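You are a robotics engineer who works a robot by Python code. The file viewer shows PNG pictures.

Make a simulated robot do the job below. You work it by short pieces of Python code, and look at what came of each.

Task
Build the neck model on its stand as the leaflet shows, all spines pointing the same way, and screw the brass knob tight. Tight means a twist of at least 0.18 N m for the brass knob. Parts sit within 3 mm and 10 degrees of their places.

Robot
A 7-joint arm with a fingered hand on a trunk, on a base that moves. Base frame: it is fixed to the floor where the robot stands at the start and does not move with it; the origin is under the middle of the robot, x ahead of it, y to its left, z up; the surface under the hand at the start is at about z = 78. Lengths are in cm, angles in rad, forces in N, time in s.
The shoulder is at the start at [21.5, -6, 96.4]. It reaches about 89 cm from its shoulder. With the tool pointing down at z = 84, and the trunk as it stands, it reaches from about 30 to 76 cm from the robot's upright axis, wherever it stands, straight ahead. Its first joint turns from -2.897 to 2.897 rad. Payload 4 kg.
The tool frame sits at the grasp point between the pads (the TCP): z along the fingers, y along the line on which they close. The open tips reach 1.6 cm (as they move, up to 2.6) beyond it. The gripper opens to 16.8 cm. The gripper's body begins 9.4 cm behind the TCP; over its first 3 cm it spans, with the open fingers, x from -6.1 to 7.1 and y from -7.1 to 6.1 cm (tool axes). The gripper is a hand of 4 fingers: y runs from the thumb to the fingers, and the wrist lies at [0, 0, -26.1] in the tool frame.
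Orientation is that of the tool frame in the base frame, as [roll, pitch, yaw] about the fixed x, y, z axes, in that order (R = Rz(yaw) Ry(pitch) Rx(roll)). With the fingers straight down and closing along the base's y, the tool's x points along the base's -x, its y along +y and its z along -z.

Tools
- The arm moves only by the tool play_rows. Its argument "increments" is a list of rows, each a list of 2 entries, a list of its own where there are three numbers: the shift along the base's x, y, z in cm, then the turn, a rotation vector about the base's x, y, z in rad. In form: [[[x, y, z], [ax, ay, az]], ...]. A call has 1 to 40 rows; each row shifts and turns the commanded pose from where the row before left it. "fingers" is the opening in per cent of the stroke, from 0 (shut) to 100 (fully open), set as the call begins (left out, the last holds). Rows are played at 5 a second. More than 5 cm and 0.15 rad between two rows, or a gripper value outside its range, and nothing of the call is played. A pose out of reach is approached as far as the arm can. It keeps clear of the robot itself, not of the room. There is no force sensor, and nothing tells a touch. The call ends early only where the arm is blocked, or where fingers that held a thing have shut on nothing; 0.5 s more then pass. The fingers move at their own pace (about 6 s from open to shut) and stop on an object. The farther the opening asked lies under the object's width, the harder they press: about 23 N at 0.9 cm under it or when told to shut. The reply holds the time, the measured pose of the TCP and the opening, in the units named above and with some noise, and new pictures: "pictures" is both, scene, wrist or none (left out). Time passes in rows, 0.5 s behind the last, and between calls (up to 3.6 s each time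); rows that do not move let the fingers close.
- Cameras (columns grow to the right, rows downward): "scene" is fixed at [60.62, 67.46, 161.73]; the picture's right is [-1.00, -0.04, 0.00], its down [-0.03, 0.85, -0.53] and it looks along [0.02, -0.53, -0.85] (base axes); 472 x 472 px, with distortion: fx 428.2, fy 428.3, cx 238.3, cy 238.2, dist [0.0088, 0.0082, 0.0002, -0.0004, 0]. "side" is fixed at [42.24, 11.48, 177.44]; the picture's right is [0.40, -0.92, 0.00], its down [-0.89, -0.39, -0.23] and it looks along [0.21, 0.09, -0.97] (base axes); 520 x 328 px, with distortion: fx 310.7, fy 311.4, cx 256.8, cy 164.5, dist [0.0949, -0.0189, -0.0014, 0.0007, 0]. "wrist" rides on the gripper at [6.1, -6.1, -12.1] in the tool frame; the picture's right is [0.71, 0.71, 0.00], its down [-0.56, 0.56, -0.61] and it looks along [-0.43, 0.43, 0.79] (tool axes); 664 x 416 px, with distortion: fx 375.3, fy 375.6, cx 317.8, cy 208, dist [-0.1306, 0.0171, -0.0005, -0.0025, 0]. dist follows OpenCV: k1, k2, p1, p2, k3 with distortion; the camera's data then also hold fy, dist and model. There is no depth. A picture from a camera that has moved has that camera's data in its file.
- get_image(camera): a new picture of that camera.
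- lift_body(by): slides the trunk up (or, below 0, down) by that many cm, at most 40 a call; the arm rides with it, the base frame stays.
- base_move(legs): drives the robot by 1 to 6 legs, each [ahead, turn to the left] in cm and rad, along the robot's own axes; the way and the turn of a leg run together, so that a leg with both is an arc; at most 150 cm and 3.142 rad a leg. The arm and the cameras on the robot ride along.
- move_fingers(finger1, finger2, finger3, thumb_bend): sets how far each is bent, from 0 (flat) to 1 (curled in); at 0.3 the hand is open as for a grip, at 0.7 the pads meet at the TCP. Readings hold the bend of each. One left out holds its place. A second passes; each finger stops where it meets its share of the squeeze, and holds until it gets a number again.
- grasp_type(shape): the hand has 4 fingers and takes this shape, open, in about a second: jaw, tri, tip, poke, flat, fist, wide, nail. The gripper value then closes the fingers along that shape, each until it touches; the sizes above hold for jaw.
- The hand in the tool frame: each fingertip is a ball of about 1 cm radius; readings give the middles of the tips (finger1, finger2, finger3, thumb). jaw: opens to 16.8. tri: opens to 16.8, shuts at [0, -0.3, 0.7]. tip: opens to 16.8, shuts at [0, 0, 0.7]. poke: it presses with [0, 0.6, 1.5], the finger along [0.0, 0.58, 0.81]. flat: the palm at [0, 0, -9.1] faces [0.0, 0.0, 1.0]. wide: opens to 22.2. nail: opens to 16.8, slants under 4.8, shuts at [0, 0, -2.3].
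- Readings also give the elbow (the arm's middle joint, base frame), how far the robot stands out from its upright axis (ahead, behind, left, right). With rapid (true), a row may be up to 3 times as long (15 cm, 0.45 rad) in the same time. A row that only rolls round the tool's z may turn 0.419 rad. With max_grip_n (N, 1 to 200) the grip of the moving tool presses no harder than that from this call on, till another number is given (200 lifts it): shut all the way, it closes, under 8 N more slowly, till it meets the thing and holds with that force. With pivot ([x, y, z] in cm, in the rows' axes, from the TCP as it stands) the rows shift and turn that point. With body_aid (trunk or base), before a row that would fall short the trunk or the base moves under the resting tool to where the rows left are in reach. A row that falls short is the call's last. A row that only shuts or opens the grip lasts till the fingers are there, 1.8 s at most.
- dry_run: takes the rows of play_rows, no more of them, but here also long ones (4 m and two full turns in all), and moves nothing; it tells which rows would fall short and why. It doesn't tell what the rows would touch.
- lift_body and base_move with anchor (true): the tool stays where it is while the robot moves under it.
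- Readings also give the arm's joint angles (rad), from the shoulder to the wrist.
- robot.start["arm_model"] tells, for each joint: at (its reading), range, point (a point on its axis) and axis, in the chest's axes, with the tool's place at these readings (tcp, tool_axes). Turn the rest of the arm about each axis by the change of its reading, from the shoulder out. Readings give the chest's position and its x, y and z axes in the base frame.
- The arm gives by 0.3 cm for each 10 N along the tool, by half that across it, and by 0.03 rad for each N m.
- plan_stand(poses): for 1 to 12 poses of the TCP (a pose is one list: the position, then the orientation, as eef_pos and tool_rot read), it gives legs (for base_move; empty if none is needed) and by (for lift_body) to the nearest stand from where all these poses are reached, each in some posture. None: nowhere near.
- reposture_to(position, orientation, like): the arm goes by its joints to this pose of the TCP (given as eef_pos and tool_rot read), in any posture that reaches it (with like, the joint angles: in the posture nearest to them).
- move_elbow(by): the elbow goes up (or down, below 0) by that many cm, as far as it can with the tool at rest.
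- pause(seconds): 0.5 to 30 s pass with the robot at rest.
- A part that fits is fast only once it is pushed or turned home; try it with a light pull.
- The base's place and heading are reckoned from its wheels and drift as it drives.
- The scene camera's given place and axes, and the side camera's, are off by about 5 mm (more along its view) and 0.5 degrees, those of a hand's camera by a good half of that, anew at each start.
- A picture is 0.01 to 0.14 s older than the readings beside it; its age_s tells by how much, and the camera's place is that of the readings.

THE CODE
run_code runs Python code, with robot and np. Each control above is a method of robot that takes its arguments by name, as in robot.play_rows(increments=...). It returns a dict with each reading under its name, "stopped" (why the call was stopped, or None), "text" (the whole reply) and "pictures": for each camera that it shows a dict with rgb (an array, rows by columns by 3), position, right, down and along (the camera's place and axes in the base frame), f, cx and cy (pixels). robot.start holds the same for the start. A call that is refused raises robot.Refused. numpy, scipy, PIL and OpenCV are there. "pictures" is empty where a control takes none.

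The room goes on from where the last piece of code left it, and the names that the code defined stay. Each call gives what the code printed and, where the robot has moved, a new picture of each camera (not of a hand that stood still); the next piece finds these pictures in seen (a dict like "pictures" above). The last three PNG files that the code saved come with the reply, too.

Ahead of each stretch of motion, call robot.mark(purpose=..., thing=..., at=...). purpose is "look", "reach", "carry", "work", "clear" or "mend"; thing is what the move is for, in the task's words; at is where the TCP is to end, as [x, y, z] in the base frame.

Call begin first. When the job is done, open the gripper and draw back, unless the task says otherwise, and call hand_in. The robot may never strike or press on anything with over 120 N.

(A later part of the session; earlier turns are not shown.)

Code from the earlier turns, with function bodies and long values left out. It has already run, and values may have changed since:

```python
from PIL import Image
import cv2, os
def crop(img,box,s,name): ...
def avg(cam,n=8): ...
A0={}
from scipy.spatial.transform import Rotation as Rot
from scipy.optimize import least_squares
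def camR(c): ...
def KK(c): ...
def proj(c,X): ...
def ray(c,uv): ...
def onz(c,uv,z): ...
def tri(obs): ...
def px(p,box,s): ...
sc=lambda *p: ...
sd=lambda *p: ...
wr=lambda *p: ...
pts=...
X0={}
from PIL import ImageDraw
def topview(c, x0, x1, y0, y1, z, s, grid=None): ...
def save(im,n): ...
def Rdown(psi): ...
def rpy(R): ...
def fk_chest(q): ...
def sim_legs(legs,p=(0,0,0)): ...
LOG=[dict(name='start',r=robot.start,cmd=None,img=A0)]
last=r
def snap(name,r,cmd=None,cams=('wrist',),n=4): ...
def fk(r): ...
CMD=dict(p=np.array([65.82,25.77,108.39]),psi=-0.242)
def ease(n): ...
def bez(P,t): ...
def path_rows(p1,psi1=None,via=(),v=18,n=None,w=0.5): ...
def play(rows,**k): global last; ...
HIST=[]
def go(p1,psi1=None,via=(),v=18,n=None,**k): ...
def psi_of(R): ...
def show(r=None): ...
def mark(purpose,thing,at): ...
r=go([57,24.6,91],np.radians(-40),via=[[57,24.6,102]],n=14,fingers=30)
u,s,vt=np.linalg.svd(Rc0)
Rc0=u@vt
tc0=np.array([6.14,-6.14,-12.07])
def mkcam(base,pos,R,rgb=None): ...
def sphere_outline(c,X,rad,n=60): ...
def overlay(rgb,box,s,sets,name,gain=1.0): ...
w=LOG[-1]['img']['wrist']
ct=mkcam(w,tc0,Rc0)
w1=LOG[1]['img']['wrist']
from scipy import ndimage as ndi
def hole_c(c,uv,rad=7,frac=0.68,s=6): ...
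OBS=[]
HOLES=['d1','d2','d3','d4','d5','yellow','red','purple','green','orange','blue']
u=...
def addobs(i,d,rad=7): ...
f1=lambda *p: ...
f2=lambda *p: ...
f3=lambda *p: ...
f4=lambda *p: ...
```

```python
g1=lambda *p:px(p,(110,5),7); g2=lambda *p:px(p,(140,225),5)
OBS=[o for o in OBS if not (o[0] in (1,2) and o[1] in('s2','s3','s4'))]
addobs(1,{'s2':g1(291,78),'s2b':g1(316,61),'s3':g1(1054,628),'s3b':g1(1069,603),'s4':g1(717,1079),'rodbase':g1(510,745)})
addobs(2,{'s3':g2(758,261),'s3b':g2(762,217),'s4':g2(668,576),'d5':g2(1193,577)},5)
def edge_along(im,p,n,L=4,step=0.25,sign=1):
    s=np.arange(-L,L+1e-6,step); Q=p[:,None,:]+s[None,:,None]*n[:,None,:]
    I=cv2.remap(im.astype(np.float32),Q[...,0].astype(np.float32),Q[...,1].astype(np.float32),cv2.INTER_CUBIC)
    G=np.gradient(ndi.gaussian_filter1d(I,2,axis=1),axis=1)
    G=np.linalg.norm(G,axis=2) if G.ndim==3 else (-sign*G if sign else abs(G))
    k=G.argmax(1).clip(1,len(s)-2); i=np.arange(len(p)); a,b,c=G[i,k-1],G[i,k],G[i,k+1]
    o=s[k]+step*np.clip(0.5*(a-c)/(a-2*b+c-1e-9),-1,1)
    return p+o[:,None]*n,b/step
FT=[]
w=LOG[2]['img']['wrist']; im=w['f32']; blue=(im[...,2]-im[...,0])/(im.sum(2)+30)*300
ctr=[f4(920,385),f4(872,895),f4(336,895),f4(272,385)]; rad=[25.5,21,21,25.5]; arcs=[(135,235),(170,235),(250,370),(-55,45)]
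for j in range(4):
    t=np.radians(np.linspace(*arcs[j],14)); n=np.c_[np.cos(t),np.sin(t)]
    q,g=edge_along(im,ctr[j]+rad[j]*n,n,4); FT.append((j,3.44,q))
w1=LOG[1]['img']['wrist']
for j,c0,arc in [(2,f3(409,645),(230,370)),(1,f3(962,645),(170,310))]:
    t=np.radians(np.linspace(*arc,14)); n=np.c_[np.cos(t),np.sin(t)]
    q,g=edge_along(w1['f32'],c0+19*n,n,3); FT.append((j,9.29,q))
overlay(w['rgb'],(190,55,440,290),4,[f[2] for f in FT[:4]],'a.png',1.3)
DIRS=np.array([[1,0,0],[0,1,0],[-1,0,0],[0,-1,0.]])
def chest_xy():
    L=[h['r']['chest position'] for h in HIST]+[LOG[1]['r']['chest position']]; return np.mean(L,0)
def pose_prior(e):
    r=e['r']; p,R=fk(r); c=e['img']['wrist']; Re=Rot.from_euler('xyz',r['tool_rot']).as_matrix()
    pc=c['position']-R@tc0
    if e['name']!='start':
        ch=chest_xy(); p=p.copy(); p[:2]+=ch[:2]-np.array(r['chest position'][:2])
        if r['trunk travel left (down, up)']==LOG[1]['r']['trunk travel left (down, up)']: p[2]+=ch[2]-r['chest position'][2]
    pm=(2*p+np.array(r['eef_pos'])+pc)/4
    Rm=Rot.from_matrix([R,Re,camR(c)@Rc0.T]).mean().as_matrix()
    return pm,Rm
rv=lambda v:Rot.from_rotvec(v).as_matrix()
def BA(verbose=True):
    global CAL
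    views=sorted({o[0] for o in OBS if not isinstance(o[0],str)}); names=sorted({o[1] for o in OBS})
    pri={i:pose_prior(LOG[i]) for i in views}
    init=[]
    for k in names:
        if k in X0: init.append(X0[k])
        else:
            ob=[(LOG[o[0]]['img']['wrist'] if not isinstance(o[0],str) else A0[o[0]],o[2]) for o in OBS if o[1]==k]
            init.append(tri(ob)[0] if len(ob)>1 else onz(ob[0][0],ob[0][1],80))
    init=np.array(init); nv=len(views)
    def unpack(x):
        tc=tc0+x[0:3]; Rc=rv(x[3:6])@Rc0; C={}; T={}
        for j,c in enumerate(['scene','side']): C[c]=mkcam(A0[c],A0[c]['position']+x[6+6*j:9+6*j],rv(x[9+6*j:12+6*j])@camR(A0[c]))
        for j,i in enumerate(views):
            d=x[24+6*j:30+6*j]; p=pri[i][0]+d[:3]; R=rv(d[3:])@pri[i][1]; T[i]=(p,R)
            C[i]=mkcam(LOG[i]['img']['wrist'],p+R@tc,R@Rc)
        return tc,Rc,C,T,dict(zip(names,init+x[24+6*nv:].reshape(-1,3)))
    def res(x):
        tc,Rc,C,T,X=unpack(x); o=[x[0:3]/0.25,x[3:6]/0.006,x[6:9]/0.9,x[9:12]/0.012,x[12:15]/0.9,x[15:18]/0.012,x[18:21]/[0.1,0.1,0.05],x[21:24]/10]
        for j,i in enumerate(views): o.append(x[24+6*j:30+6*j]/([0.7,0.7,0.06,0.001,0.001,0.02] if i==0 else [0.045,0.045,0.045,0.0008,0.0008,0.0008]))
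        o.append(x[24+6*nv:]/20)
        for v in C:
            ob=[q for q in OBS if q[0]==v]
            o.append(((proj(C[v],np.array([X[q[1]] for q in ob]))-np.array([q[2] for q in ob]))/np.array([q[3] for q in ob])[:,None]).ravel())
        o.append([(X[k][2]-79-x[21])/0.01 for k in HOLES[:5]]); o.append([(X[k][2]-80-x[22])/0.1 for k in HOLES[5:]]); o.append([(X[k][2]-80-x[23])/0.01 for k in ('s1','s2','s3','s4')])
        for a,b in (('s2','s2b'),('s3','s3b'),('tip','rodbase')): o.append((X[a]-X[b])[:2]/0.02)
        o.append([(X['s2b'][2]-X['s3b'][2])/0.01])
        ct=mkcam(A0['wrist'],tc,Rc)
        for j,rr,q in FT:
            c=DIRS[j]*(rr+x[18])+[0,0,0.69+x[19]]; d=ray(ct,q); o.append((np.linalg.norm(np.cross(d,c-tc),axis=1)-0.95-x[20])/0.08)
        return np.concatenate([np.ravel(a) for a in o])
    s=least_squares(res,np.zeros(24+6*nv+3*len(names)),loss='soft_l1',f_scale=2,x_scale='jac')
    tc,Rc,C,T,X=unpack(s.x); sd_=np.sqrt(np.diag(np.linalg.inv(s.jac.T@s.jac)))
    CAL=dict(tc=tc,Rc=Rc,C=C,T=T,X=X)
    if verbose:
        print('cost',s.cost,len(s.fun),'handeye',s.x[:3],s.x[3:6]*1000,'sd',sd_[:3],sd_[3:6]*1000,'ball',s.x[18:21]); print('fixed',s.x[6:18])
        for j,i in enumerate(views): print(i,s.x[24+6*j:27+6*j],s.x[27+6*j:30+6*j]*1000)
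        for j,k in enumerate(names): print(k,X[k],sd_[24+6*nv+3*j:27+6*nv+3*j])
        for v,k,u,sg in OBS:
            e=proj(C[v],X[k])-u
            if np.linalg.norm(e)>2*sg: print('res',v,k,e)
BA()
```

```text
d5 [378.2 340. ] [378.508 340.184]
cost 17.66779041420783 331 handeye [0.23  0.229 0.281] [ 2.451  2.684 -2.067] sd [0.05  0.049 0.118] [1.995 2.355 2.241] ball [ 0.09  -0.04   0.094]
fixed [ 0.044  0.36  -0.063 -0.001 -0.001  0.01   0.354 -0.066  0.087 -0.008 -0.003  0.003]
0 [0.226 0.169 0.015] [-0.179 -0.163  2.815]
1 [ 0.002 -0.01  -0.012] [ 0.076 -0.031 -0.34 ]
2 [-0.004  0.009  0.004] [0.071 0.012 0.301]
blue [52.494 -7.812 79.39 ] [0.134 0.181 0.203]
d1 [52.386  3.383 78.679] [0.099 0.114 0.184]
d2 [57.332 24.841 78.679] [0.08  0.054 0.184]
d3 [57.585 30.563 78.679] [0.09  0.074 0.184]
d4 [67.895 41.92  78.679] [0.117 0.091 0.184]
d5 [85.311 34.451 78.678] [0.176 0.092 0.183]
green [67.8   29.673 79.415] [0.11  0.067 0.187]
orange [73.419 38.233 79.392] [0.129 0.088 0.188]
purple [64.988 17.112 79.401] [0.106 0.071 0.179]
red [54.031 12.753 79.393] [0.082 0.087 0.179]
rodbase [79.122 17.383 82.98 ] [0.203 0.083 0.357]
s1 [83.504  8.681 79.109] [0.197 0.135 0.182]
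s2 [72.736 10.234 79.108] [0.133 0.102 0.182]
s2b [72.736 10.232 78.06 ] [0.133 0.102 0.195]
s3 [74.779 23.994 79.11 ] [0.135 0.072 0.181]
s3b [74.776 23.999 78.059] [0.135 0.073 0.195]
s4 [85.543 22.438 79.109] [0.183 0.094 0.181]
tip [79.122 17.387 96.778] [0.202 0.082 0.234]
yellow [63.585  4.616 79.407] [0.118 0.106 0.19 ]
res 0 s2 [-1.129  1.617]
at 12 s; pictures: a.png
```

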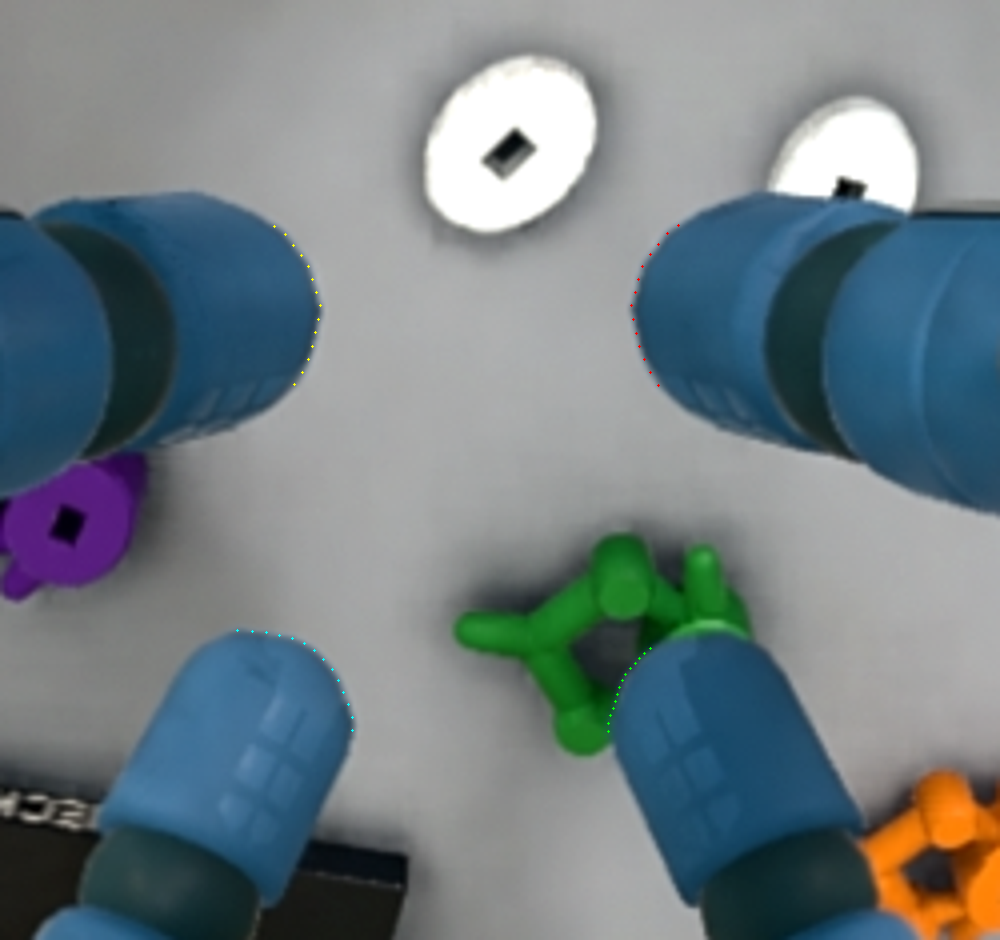

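```python
def Rz(a): return Rot.from_euler('z',a).as_matrix()
def disc_pts(c,P,R,a,b,th,n=72):
    # silhouette of an elliptic cylinder, top centre P, axes R (z up)
    t=np.linspace(0,2*np.pi,n,endpoint=False); E=np.c_[a*np.cos(t),b*np.sin(t),0*t]; N=np.c_[np.cos(t)/a,np.sin(t)/b,0*t]; N/=np.linalg.norm(N,axis=1)[:,None]
    facing=(((c['position']-(P+E@R.T))@R)*N).sum(1)>0
    return t,facing,N
def hole_model(n=6):
    s=np.linspace(-.65,.65,n); o=np.ones(n)
    U=np.vstack([np.c_[s,o],np.c_[s,-o],np.c_[o,s*.8],np.c_[-o,s*.8]]); N=np.repeat([[0,1,0],[0,-1,0],[1,0,0],[-1,0,0.]],n,0)
    return np.c_[U,0*U[:,0]],N
def img_normals(c,X,N,up):
    T=np.cross(up,N); p=proj(c,X); t=proj(c,X+0.01*T)-p; n=np.c_[t[:,1],-t[:,0]]; n/=np.linalg.norm(n,axis=1)[:,None]
    n*=np.sign(((proj(c,X+0.01*N)-p)*n).sum(1))[:,None]; return p,n
DISC=np.array([1.58,1.22,0.75,0.39,0.26])
def fit_disc(c,P,ang,free=(0,1,5),name=None,dims=None,iters=4):
    x=np.r_[P,0,0,ang,DISC if dims is None else dims].astype(float); free=list(free)
    im=c['rgb'].astype(np.float32).min(2); U,NH=hole_model()
    def model(x,t,facing):
        R=rv([x[3],x[4],0])@Rz(x[5]); E=np.c_[x[6]*np.cos(t),x[7]*np.sin(t),-x[8]*facing]
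        return x[:3]+E@R.T, x[:3]+(U*[x[9],x[10],0])@R.T,R
    for it in range(iters):
        R=rv([x[3],x[4],0])@Rz(x[5]); t,facing,N=disc_pts(c,x[:3],R,*x[6:9]); E,Hh,R=model(x,t,facing)
        L=[4,2.5,2,1.5,1.5,1.5][it]
        p,n=img_normals(c,E,N@R.T,R[:,2]); q,g=edge_along(im,p,n,L,sign=1)
        o=(q+2.0*n).astype(np.float32); col=cv2.remap(c['rgb'].astype(np.float32),o[None,:,0],o[None,:,1],cv2.INTER_LINEAR)[0]
        ok=(g>8)&((col[:,2]-col[:,0])/(col.sum(1)+20)<0.08)
        p2,n2=img_normals(c,Hh,NH@R.T,R[:,2]); q2,g2=edge_along(np.maximum(im,0.45*np.median(cv2.remap(im,(p2+3*n2)[None,:,0].astype(np.float32),(p2+3*n2)[None,:,1].astype(np.float32),1))),p2,n2,min(L,3),sign=-1); ok2=g2>6
        def res(y):
            z=x.copy(); z[free]=y; E,Hh,_=model(z,t,facing)
            return np.r_[((proj(c,E)-q)*n).sum(1)[ok],((proj(c,Hh)-q2)*n2).sum(1)[ok2]]
        s=least_squares(res,x[free],loss='soft_l1',f_scale=0.3); x[free]=s.x
    if name:
        E,Hh,_=model(x,t,facing); m=proj(c,x[:3]); h=int(np.abs(proj(c,E)-m).max()*1.5)
        overlay(c['rgb'],(int(m[0]-h),int(m[1]-h),int(m[0]+h),int(m[1]+h)),400/h,[np.vstack([proj(c,E),proj(c,Hh)]),np.vstack([q[ok],q2[ok2]])],name)
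    return x,np.sqrt(np.mean(s.fun**2))
C=CAL['C'];X=CAL['X']
for v,k,a in [(2,'d2',-40),(1,'d4',-35),(1,'d5',55),(0,'d1',35),(0,'d3',-8),(0,'d2',-40)]:
    x,e=fit_disc(C[v],X[k],np.radians(a),(0,1,5,6,7,8,9,10),'a.png' if v==2 else None); print(v,k,x,np.degrees(x[5]),e)
```

```text
2 d2 [57.331 24.846 78.679  0.     0.    -0.745  1.564  1.154  0.9    0.425  0.281] -42.65946241355406 0.18910570858391862
1 d4 [67.862 41.932 78.679  0.     0.    -0.526  1.583  1.141  0.079  0.426  0.292] -30.143698806690413 0.1823084736467453
1 d5 [85.29  34.478 78.678  0.     0.     1.094  1.505  1.209  0.408  0.44   0.265] 62.67822812996417 0.29532939354004556
0 d1 [52.398  3.368 78.679  0.     0.     0.643  1.554  1.177  0.71   0.43   0.283] 36.856919039245106 0.1628129022743903
0 d3 [57.582 30.577 78.679  0.     0.    -0.205  1.606  1.113  0.148  0.404  0.259] -11.76640751401337 0.1515953894033908
0 d2 [57.307 24.86  78.679  0.     0.    -0.585  1.547  1.163  0.572  0.422  0.288] -33.495673908498055 0.3684515384450722
at 12 s; pictures: a.png
```

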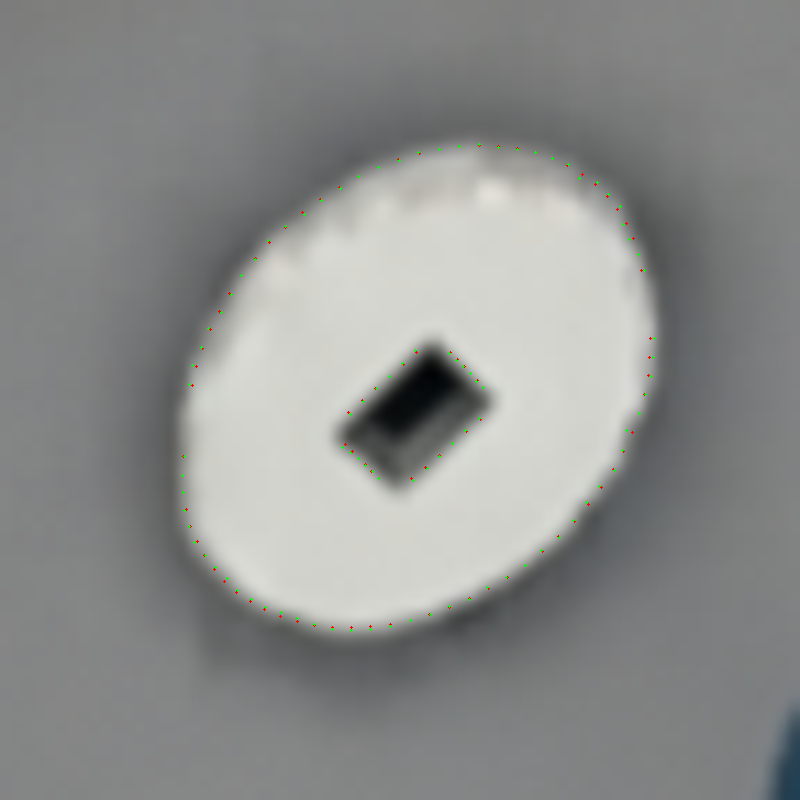

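```python
DISC=np.array([1.56,1.16,0.8,0.415,0.275])
r=go([57.33,24.87,82],np.radians(-42.5),n=6,fingers=26); show()
e=snap('a2',r,dict(CMD))
def wcam(e=None):
    e=e or LOG[-1]; p,R=pose_prior(e); c=mkcam(e['img']['wrist'],p+R@CAL['tc'],R@CAL['Rc']); c['f32']=e['img']['wrist']['f32']; return c
c=wcam()
x,er=fit_disc(c,X['d2'],np.radians(-42.5),(0,1,5,6,7,8,9,10),'a.png'); print(x,np.degrees(x[5]),er)
overlay(c['rgb'],(0,0,664,416),2.2,[proj(c,np.array(list(X.values())))],'b.png',1.2)
print({k:proj(c,v).round(1) for k,v in X.items()})
```

```text
t 13.3 cmd [57.33 24.87 82.  ] -0.7418 | eef [57.27, 24.75, 81.94] [3.141, -0.003, 2.4] | fk [57.222 24.787 81.91 ] -0.7415 
 grip 4.21 [0.6, 0.6, 0.6, 0.6] [[3.07, 0.06, 0.72], [-0.04, 3.11, 0.7], [-3.14, -0.01, 0.67], [0.05, -3.13, 0.7]] 
 q [0.637, -1.346, 0.054, 2.529, -0.002, 0.56, -0.36] [-52.8, 6.2]
numpy/_core/fromnumeric.py:3860: RuntimeWarning: Mean of empty slice.
  return _methods._mean(a, axis=axis, dtype=dtype,
numpy/_core/_methods.py:144: RuntimeWarning: invalid value encountered in scalar divide
  ret = ret.dtype.type(ret / rcount)
[57.332 24.841 78.679  0.     0.    -0.742  1.56   1.16   0.8    0.415  0.275] -42.5 nan
{'blue': array([-570.4,   23.9]), 'd1': array([-146.7,   59.2]), 'd2': array([311.2, 159.2]), 'd3': array([431.4, 169.1]), 'd4': array([552.8, 305. ]), 'd5': array([400.2, 416.5]), 'green': array([382.3, 314.1]), 'orange': array([481.1, 358.9]), 'purple': array([172.3, 277.3]), 'red': array([26.4, 92.7]), 'rodbase': array([203.2, 435.1]), 's1': array([127.5, 403.5]), 's2': array([104.5, 340.4]), 's2b': array([109.9, 328.5]), 's3': array([291.9, 365.1]), 's3b': array([292.6, 352.7]), 's4': array([275.6, 421.3]), 'tip': array([158.5, 671.8]), 'yellow': array([-28.9, 248.5])}
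at 13 s; pictures: scene, wrist, side, a.png, b.png
```

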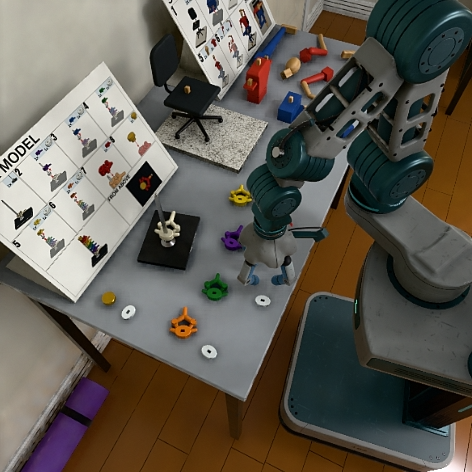

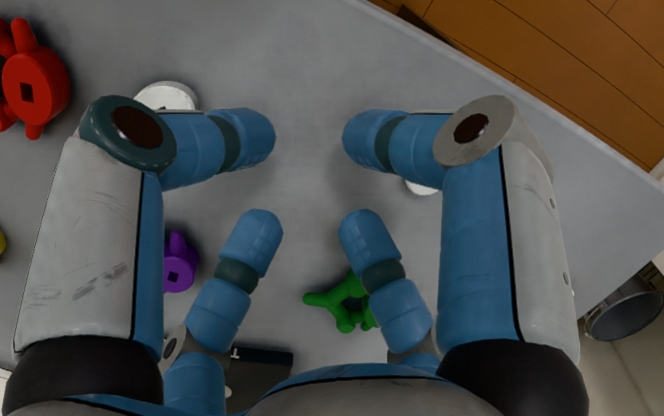

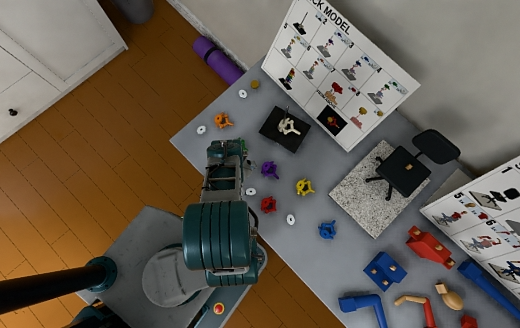

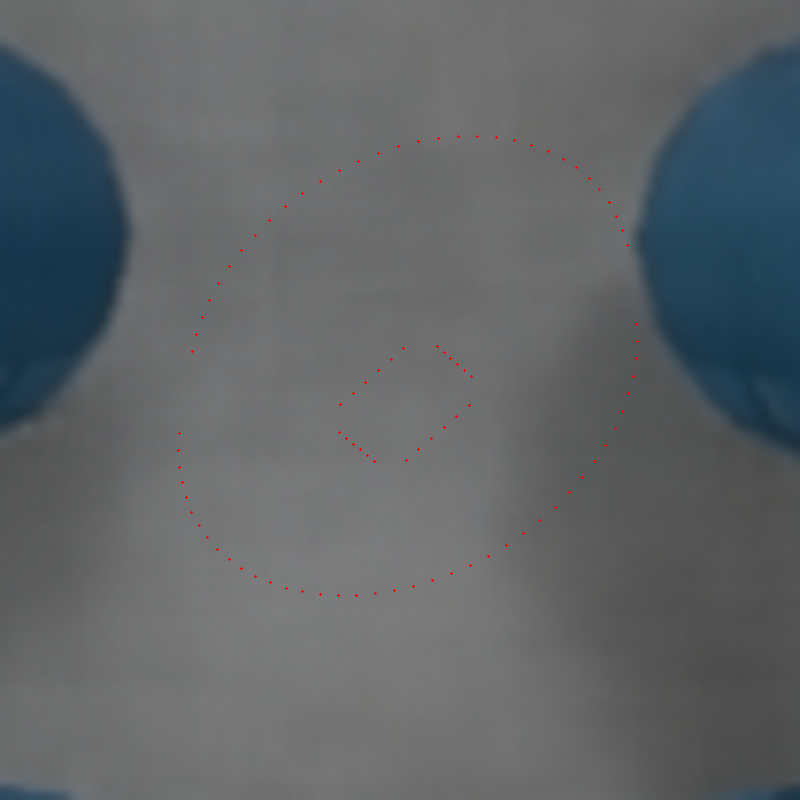

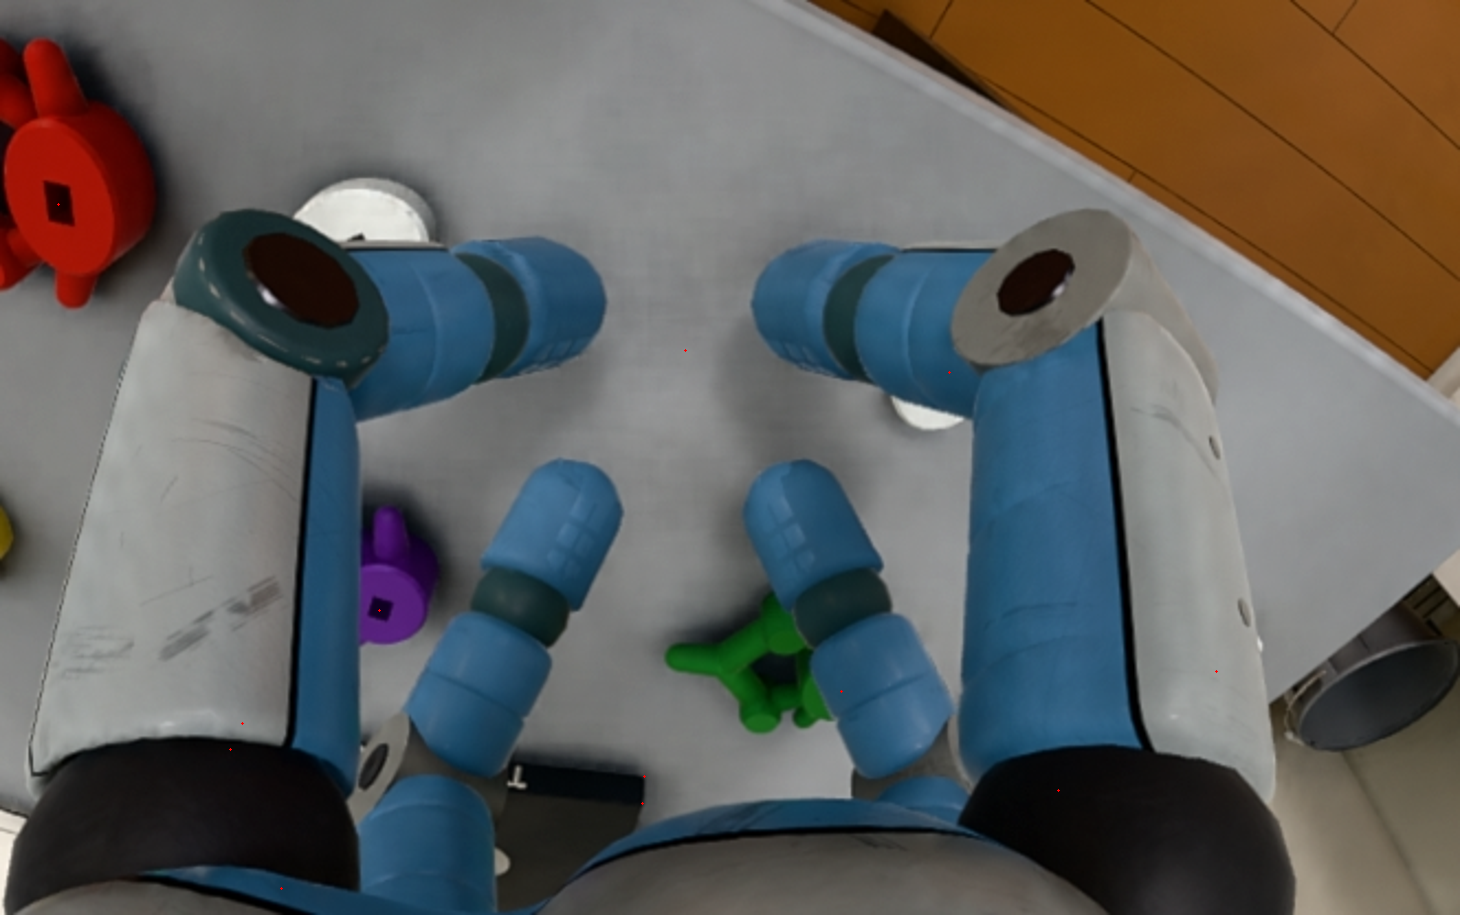

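```python
e=LOG[-1]
for cam in('side','scene'):
    q,_=avg(cam,6); q.pop('all'); e['img'][cam]=q
def fcam(cam,e=None):
    e=e or LOG[-1]; c=dict(CAL['C'][cam]); c['rgb']=e['img'][cam]['rgb']; c['f32']=e['img'][cam]['f32']; return c
addobs(3,{'red':(26.6,92.5)},16); addobs(3,{'purple':(172.5,277)},10); addobs(3,{'s3':f3(642,803),'s3b':f3(644,775)})
BA(); X=CAL['X']
cs=fcam('side')
overlay(cs['rgb'],(180,65,350,250),6,[proj(cs,np.array(list(X.values())))],'a.png')
h=hole_c(cs,(251,191.5),3,0.55); print(h,onz(cs,h,X['d2'][2]))
c=wcam()
save(np.hstack([topview(cs,50,62,12,24,X['d2'][2],50,1),topview(c,50,62,12,24,X['d2'][2],50,1)]),'b.png')
```

```text
red (26.6, 92.5) [26.422 91.972]
purple (172.5, 277) [172.549 276.417]
cost 18.105773981935606 345 handeye [0.232 0.231 0.28 ] [ 2.669  2.665 -2.072] sd [0.048 0.049 0.117] [1.792 2.21  2.238] ball [ 0.091 -0.039  0.094]
fixed [ 0.046  0.403 -0.016 -0.001 -0.001  0.01   0.339 -0.075  0.148 -0.008 -0.003  0.003]
0 [0.206 0.147 0.017] [-0.159 -0.186  2.803]
1 [ 0.004 -0.011 -0.012] [ 0.074 -0.046 -0.343]
2 [-0.015  0.008 -0.006] [0.07  0.112 0.284]
3 [0.01  0.001 0.008] [-0.004 -0.065  0.023]
blue [52.492 -7.853 79.345] [0.13  0.155 0.175]
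d1 [52.383  3.355 78.632] [0.094 0.09  0.151]
d2 [57.333 24.838 78.632] [0.073 0.044 0.151]
d3 [57.585 30.565 78.633] [0.084 0.064 0.151]
d4 [67.906 41.934 78.632] [0.107 0.075 0.151]
d5 [85.343 34.459 78.632] [0.151 0.083 0.15 ]
green [67.812 29.674 79.369] [0.099 0.058 0.156]
orange [73.437 38.243 79.346] [0.116 0.075 0.157]
purple [65.006 17.102 79.341] [0.094 0.054 0.141]
red [54.023 12.734 79.361] [0.073 0.069 0.145]
rodbase [79.147 17.373 82.942] [0.191 0.078 0.346]
s1 [83.53   8.66  79.074] [0.174 0.123 0.145]
s2 [72.753 10.212 79.073] [0.119 0.085 0.145]
s2b [72.754 10.21  78.006] [0.119 0.085 0.15 ]
s3 [74.799 23.983 79.075] [0.118 0.058 0.144]
s3b [74.797 23.989 78.005] [0.119 0.059 0.149]
s4 [85.568 22.432 79.074] [0.155 0.087 0.144]
tip [79.147 17.376 96.756] [0.19  0.076 0.227]
yellow [63.595  4.59  79.363] [0.109 0.083 0.16 ]
res 0 s2 [-1.153  1.641]
[250.465 191.007] [55.47  18.329 78.632]
at 13 s; pictures: a.png, b.png
```

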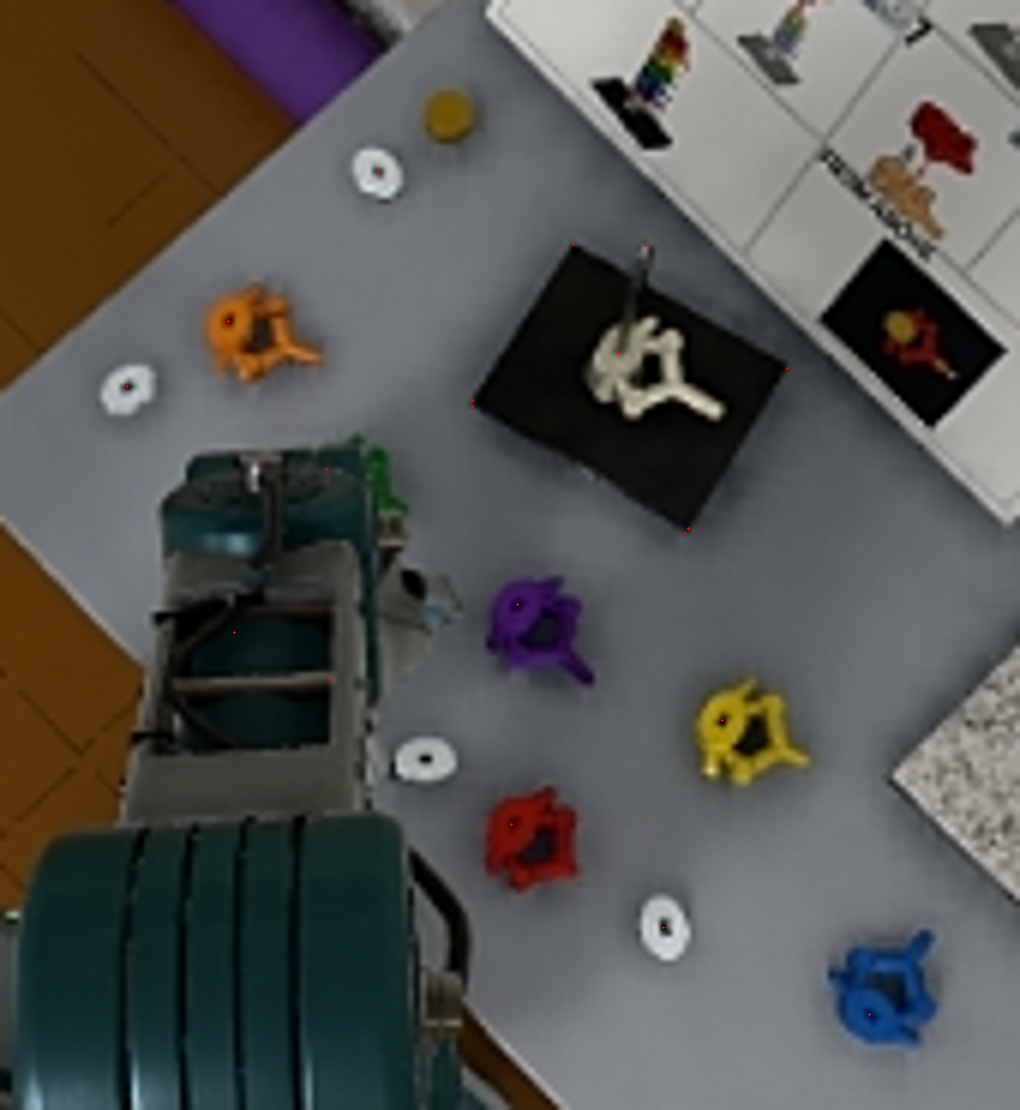

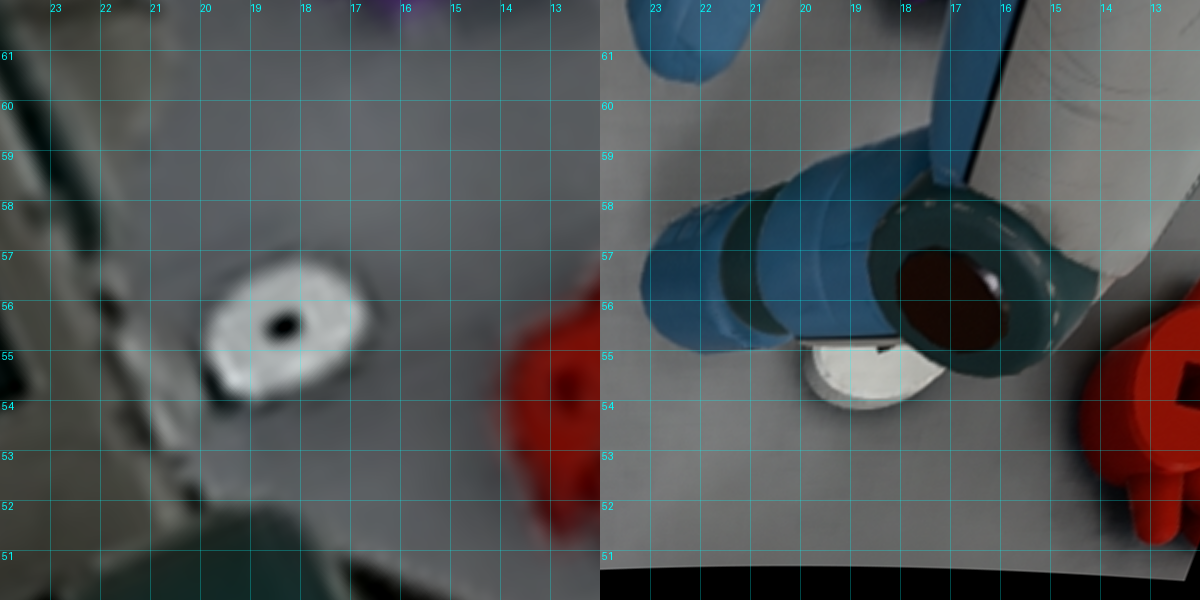

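```python
mark('reach','first white disc',[55.5,18.35,79.6])
r=go([55.53,18.40,81.3],np.radians(-63),via=[[55.7,19,83]],n=6); show()
e=snap('a3',r,dict(CMD)); c=wcam()
x,er=fit_disc(c,[55.47,18.33,X['d2'][2]],np.radians(-63),(0,1,5),None); print(x,np.degrees(x[5]),er)
x,er=fit_disc(c,x[:3],x[5],(0,1,5,6,7,8,9,10),'a.png'); print(x,np.degrees(x[5]),er)
print(pose_prior(e)[0])
print({k:proj(c,v).round(1) for k,v in X.items()})
```

```text
t 15.0 cmd [55.53 18.4  81.3 ] -1.0996 | eef [55.48, 18.3, 81.24] [-3.14, -0.003, 2.044] | fk [55.383 18.265 81.368] -1.0999 
 grip 4.21 [0.6, 0.6, 0.6, 0.6] [[3.07, 0.06, 0.72], [-0.04, 3.11, 0.7], [-3.14, -0.01, 0.67], [0.05, -3.13, 0.7]] 
 q [1.051, -1.569, 0.157, 2.419, -0.003, 0.569, -0.192] [-52.8, 6.2]
[55.37  18.145 78.632  0.     0.    -1.198  1.56   1.16   0.8    0.415  0.275] -68.64443994484245 0.39784079502591574
[55.379 18.145 78.632  0.     0.    -1.222  1.591  1.156  0.851  0.431  0.281] -69.99608800972445 0.22502822698307245
[55.489 18.306 81.313]
{'blue': array([-102.5,  248.7]), 'd1': array([ 16.7, 194.7]), 'd2': array([459.6, 160.3]), 'd3': array([580.7, 133.8]), 'd4': array([722.1, 233.8]), 'd5': array([577.5, 387.5]), 'green': array([552.9, 291.1]), 'orange': array([657.3, 309.2]), 'purple': array([341.7, 308.7]), 'red': array([180.2, 179.2]), 'rodbase': array([394.7, 449.6]), 's1': array([307.6, 433.8]), 's2': array([281.5, 381.6]), 's2b': array([282.4, 369. ]), 's3': array([465.2, 363. ]), 's3b': array([461.4, 350.4]), 's4': array([452.9, 420.3]), 'tip': array([420.6, 684.4]), 'yellow': array([149.4, 330.1])}
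at 15 s; pictures: scene, wrist, side, a.png
```

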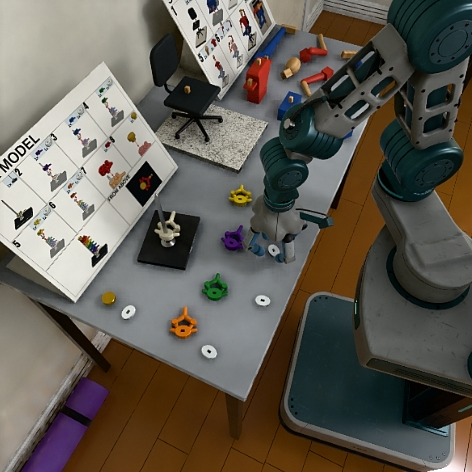

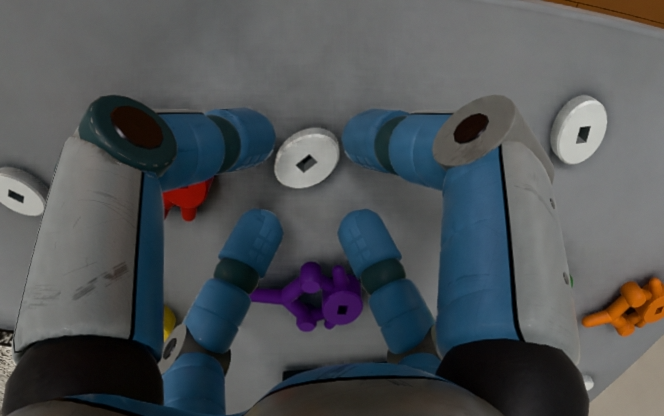

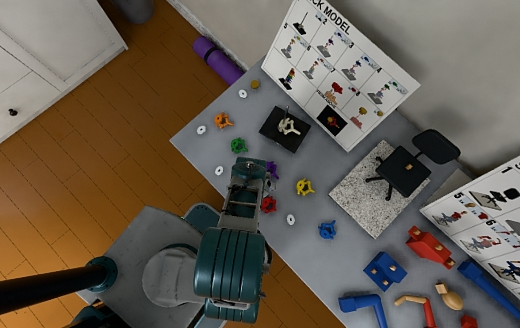

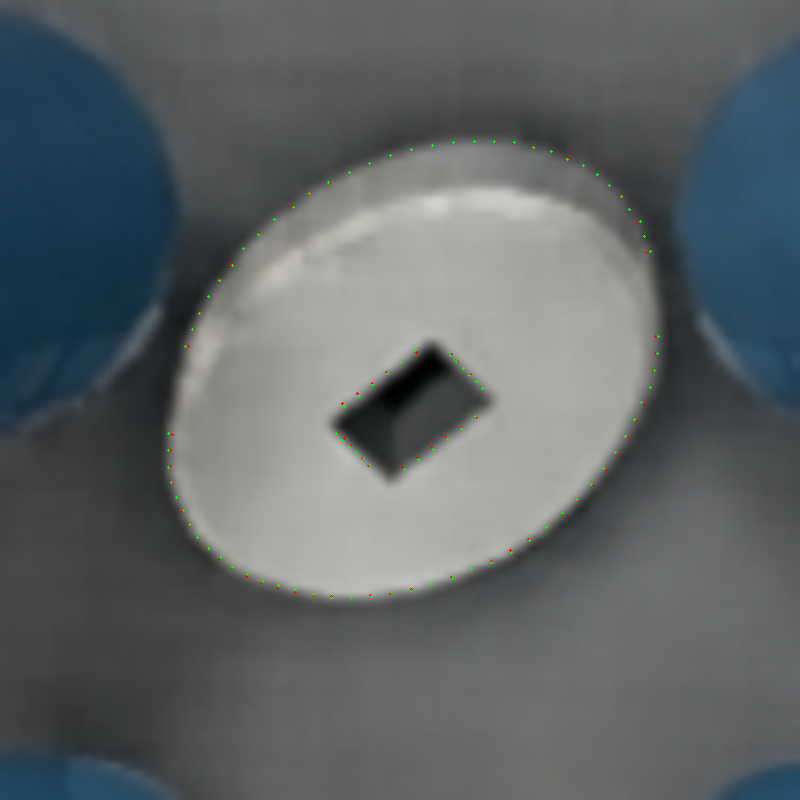

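```python
addobs(4,{'d1':(16,197),'d3':(584,134)},14); addobs(4,{'purple':(342,310)},9); addobs(4,{'orange':(659,310)},4)
BA(); X=CAL['X']
def cmd_off(n=6):
    L=[(pose_prior(e)[0] if i not in CAL['T'] else CAL['T'][i][0])-e['cmd']['p'] for i,e in enumerate(LOG) if e['cmd'] is not None and not e.get('contact')]
    return np.mean(L[-n:],0)
print('off',cmd_off())
c=CAL['C'][4]
x,er=fit_disc(c,[55.38,18.15,X['d2'][2]],np.radians(-70),(0,1,5,6,7,8,9,10)); print(x,np.degrees(x[5]),er)
DISC=x[6:].copy()
tgt=np.r_[x[:2],x[2]-0.8+1.68]-cmd_off()
r=go(tgt,x[5],n=4); show()
e=snap('a4',r,dict(CMD)); c=wcam()
x2,er=fit_disc(c,x[:3],x[5],(0,1,5),'a.png'); print(x2,np.degrees(x2[5]),er,pose_prior(e)[0])
```

```text
d1 (16, 197) [ 15.525 195.869]
d3 (584, 134) [582.782 134.218]
purple (342, 310) [341.962 309.506]
orange (659, 310) None
cost 19.554931481709836 359 handeye [0.226 0.229 0.288] [ 2.06   2.782 -1.949] sd [0.043 0.043 0.115] [1.379 1.744 2.155] ball [ 0.088 -0.042  0.094]
fixed [ 0.029  0.35  -0.122 -0.001 -0.001  0.01   0.379 -0.062  0.069 -0.008 -0.003  0.003]
0 [0.219 0.172 0.02 ] [-0.102 -0.133  3.086]
1 [-0.011 -0.009 -0.012] [ 0.086  0.105 -0.319]
2 [-0.014  0.01   0.006] [0.116 0.005 0.335]
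3 [0.018 0.001 0.034] [-0.053 -0.129  0.092]
4 [ 0.005 -0.003 -0.041] [-0.067  0.069 -0.163]
blue [52.474 -7.785 79.418] [0.12  0.143 0.167]
d1 [52.372  3.402 78.722] [0.075 0.076 0.132]
d2 [57.307 24.845 78.721] [0.063 0.036 0.133]
d3 [57.56  30.581 78.722] [0.064 0.044 0.133]
d4 [67.865 41.915 78.721] [0.093 0.07  0.133]
d5 [85.259 34.447 78.721] [0.128 0.079 0.133]
green [67.771 29.679 79.448] [0.087 0.052 0.145]
orange [73.379 38.234 79.443] [0.101 0.068 0.14 ]
purple [64.968 17.121 79.401] [0.084 0.041 0.133]
red [54.013 12.772 79.419] [0.066 0.055 0.139]
rodbase [79.088 17.393 82.993] [0.185 0.074 0.341]
s1 [83.461  8.701 79.138] [0.16  0.114 0.137]
s2 [72.703 10.255 79.137] [0.106 0.071 0.137]
s2b [72.704 10.253 78.068] [0.106 0.072 0.143]
s3 [74.746 23.989 79.138] [0.106 0.052 0.137]
s3b [74.744 23.995 78.068] [0.106 0.053 0.142]
s4 [85.497 22.446 79.138] [0.138 0.08  0.137]
tip [79.088 17.396 96.786] [0.184 0.073 0.225]
yellow [63.559  4.637 79.437] [0.098 0.07  0.152]
res 0 s2 [-1.115  1.624]
off [-0.018 -0.075 -0.043]
[55.317 18.17  78.721  0.     0.    -1.222  1.576  1.145  0.843  0.427  0.278] -69.99705858420056 0.22574732608600404
t 16.0 cmd [55.335 18.245 79.644] -1.2217 | eef [55.38, 18.24, 79.75] [-3.139, -0.003, 1.917] | fk [55.346 18.232 79.859] -1.2246 
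 grip 4.27 [0.6, 0.6, 0.6, 0.6] [[3.07, 0.06, 0.72], [-0.04, 3.11, 0.7], [-3.14, -0.01, 0.67], [0.05, -3.13, 0.7]] 
 q [1.044, -1.562, 0.208, 2.431, -0.002, 0.506, -0.068] [-52.8, 6.2]
[55.358 18.084 78.721  0.     0.    -1.213  1.576  1.145  0.843  0.427  0.278] -69.49058293061015 0.27193772454161713 [55.399 18.23  79.818]
at 16 s; pictures: scene, wrist, side, a.png
```

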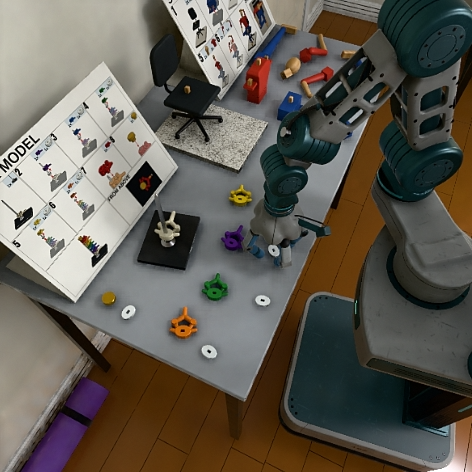

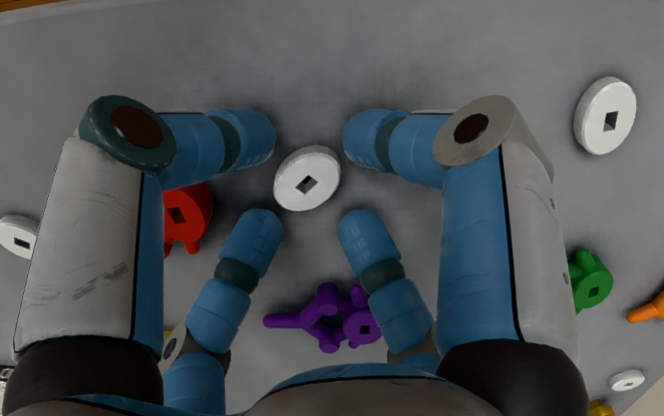

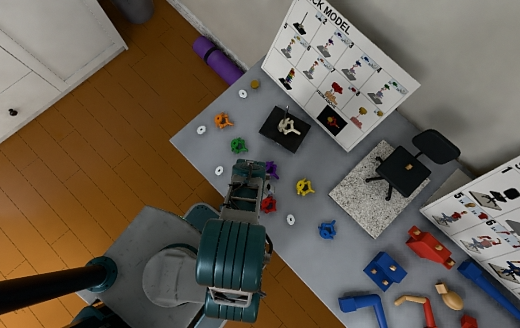

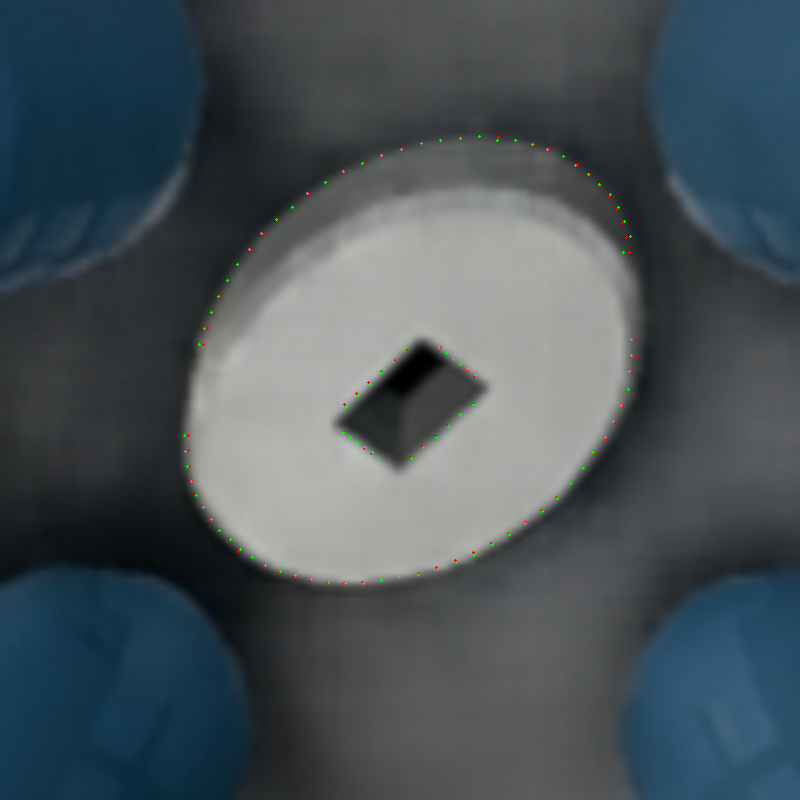

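```python
LOG[5]['contact']=True
addobs(5,{'d1':(21,241),'d3':(611,121),'red':(177,214)},16); addobs(5,{'purple':(364,329),'green':(594,291)},10); addobs(5,{'d5':(628,383)},5)
HOLES_extra=True
for i in (4,5):
    cc=LOG[i]['img']['wrist']; u=hole_c(cc,(306,163) if i==4 else (307,184),18); OBS.append((i,'d2n',u,0.3))
BA(); X=CAL['X']; print(CAL['T'][5][0],CAL['T'][4][0])
Z=[[0.,0,0],[0.,0,0]]
r=play([[[0,0,0.06],[0.,0,0]]]+[Z]*6,fingers=0,max_grip_n=8); show()
e=snap('g1',r,dict(CMD)); e['contact']=True; c=wcam()
x2,er=fit_disc(c,X['d2n'],x[5],(0,1,5),'a.png'); print(x2,np.degrees(x2[5]),er,pose_prior(e)[0])
```

```text
d1 (21, 241) [ 21.538 243.02 ]
d3 (611, 121) [610.117 120.675]
red (177, 214) [176.023 214.91 ]
purple (364, 329) [364.418 329.218]
green (594, 291) [593.254 291.459]
d5 (628, 383) [628.471 383.933]
cost 25.4574492842797 384 handeye [0.26  0.222 0.277] [ 2.449  1.469 -1.717] sd [0.041 0.038 0.113] [1.099 1.583 2.058] ball [ 0.098 -0.04   0.097]
fixed [ 0.059  0.321 -0.075 -0.001 -0.001  0.009  0.327 -0.035  0.102 -0.008 -0.003  0.002]
0 [0.174 0.189 0.016] [-0.112 -0.022  2.331]
1 [-0.017 -0.01  -0.012] [ 0.106  0.175 -0.391]
2 [-0.019 -0.001  0.019] [ 0.099 -0.053  0.13 ]
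3 [ 0.012 -0.015  0.05 ] [-0.09 -0.17  0.  ]
4 [ 0.019 -0.022 -0.023] [ 0.32   0.021 -1.117]
5 [ 0.003  0.054 -0.039] [-0.505  0.093  1.526]
blue [52.435 -7.805 79.45 ] [0.115 0.139 0.163]
d1 [52.338  3.387 78.757] [0.067 0.072 0.126]
d2 [57.284 24.82  78.757] [0.059 0.034 0.126]
d2n [55.386 18.138 78.623] [0.151 0.073 0.274]
d3 [57.566 30.561 78.759] [0.057 0.036 0.126]
d4 [67.865 41.876 78.757] [0.087 0.063 0.126]
d5 [85.259 34.404 78.757] [0.119 0.073 0.126]
green [67.768 29.649 79.468] [0.081 0.042 0.129]
orange [73.38  38.198 79.472] [0.095 0.064 0.134]
purple [64.947 17.096 79.442] [0.078 0.037 0.127]
red [53.981 12.745 79.451] [0.061 0.05  0.132]
rodbase [79.063 17.37  83.063] [0.18  0.072 0.336]
s1 [83.447  8.657 79.173] [0.154 0.111 0.134]
s2 [72.697 10.223 79.172] [0.1   0.066 0.134]
s2b [72.698 10.221 78.101] [0.1   0.067 0.139]
s3 [74.739 23.96  79.173] [0.1   0.049 0.133]
s3b [74.737 23.966 78.101] [0.101 0.05  0.139]
s4 [85.498 22.408 79.173] [0.131 0.077 0.133]
tip [79.064 17.373 96.827] [0.179 0.071 0.222]
yellow [63.53   4.611 79.47 ] [0.093 0.066 0.147]
res 0 s2 [-1.147  1.676]
[55.402 18.285 79.778] [55.503 18.284 81.29 ]
t 18.5 cmd [55.335 18.245 79.704] -1.2217 | eef [55.34, 18.23, 79.78] [-3.141, -0.003, 1.917] | fk [55.339 18.281 79.915] -1.2246 
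 grip 2.08 [0.64, 0.66, 0.64, 0.66] [[2.25, -0.07, 0.68], [-0.03, 1.91, 0.59], [-2.15, 0.05, 0.7], [0.01, -1.76, 0.64]] 
 q [1.044, -1.564, 0.204, 2.433, -0.002, 0.506, -0.066] [-52.8, 6.2]
[55.529 18.182 78.623  0.     0.    -1.185  1.576  1.145  0.843  0.427  0.278] -67.91024110398983 0.2101645987606608 [55.373 18.252 79.868]
at 19 s; pictures: scene, wrist, side, a.png
```

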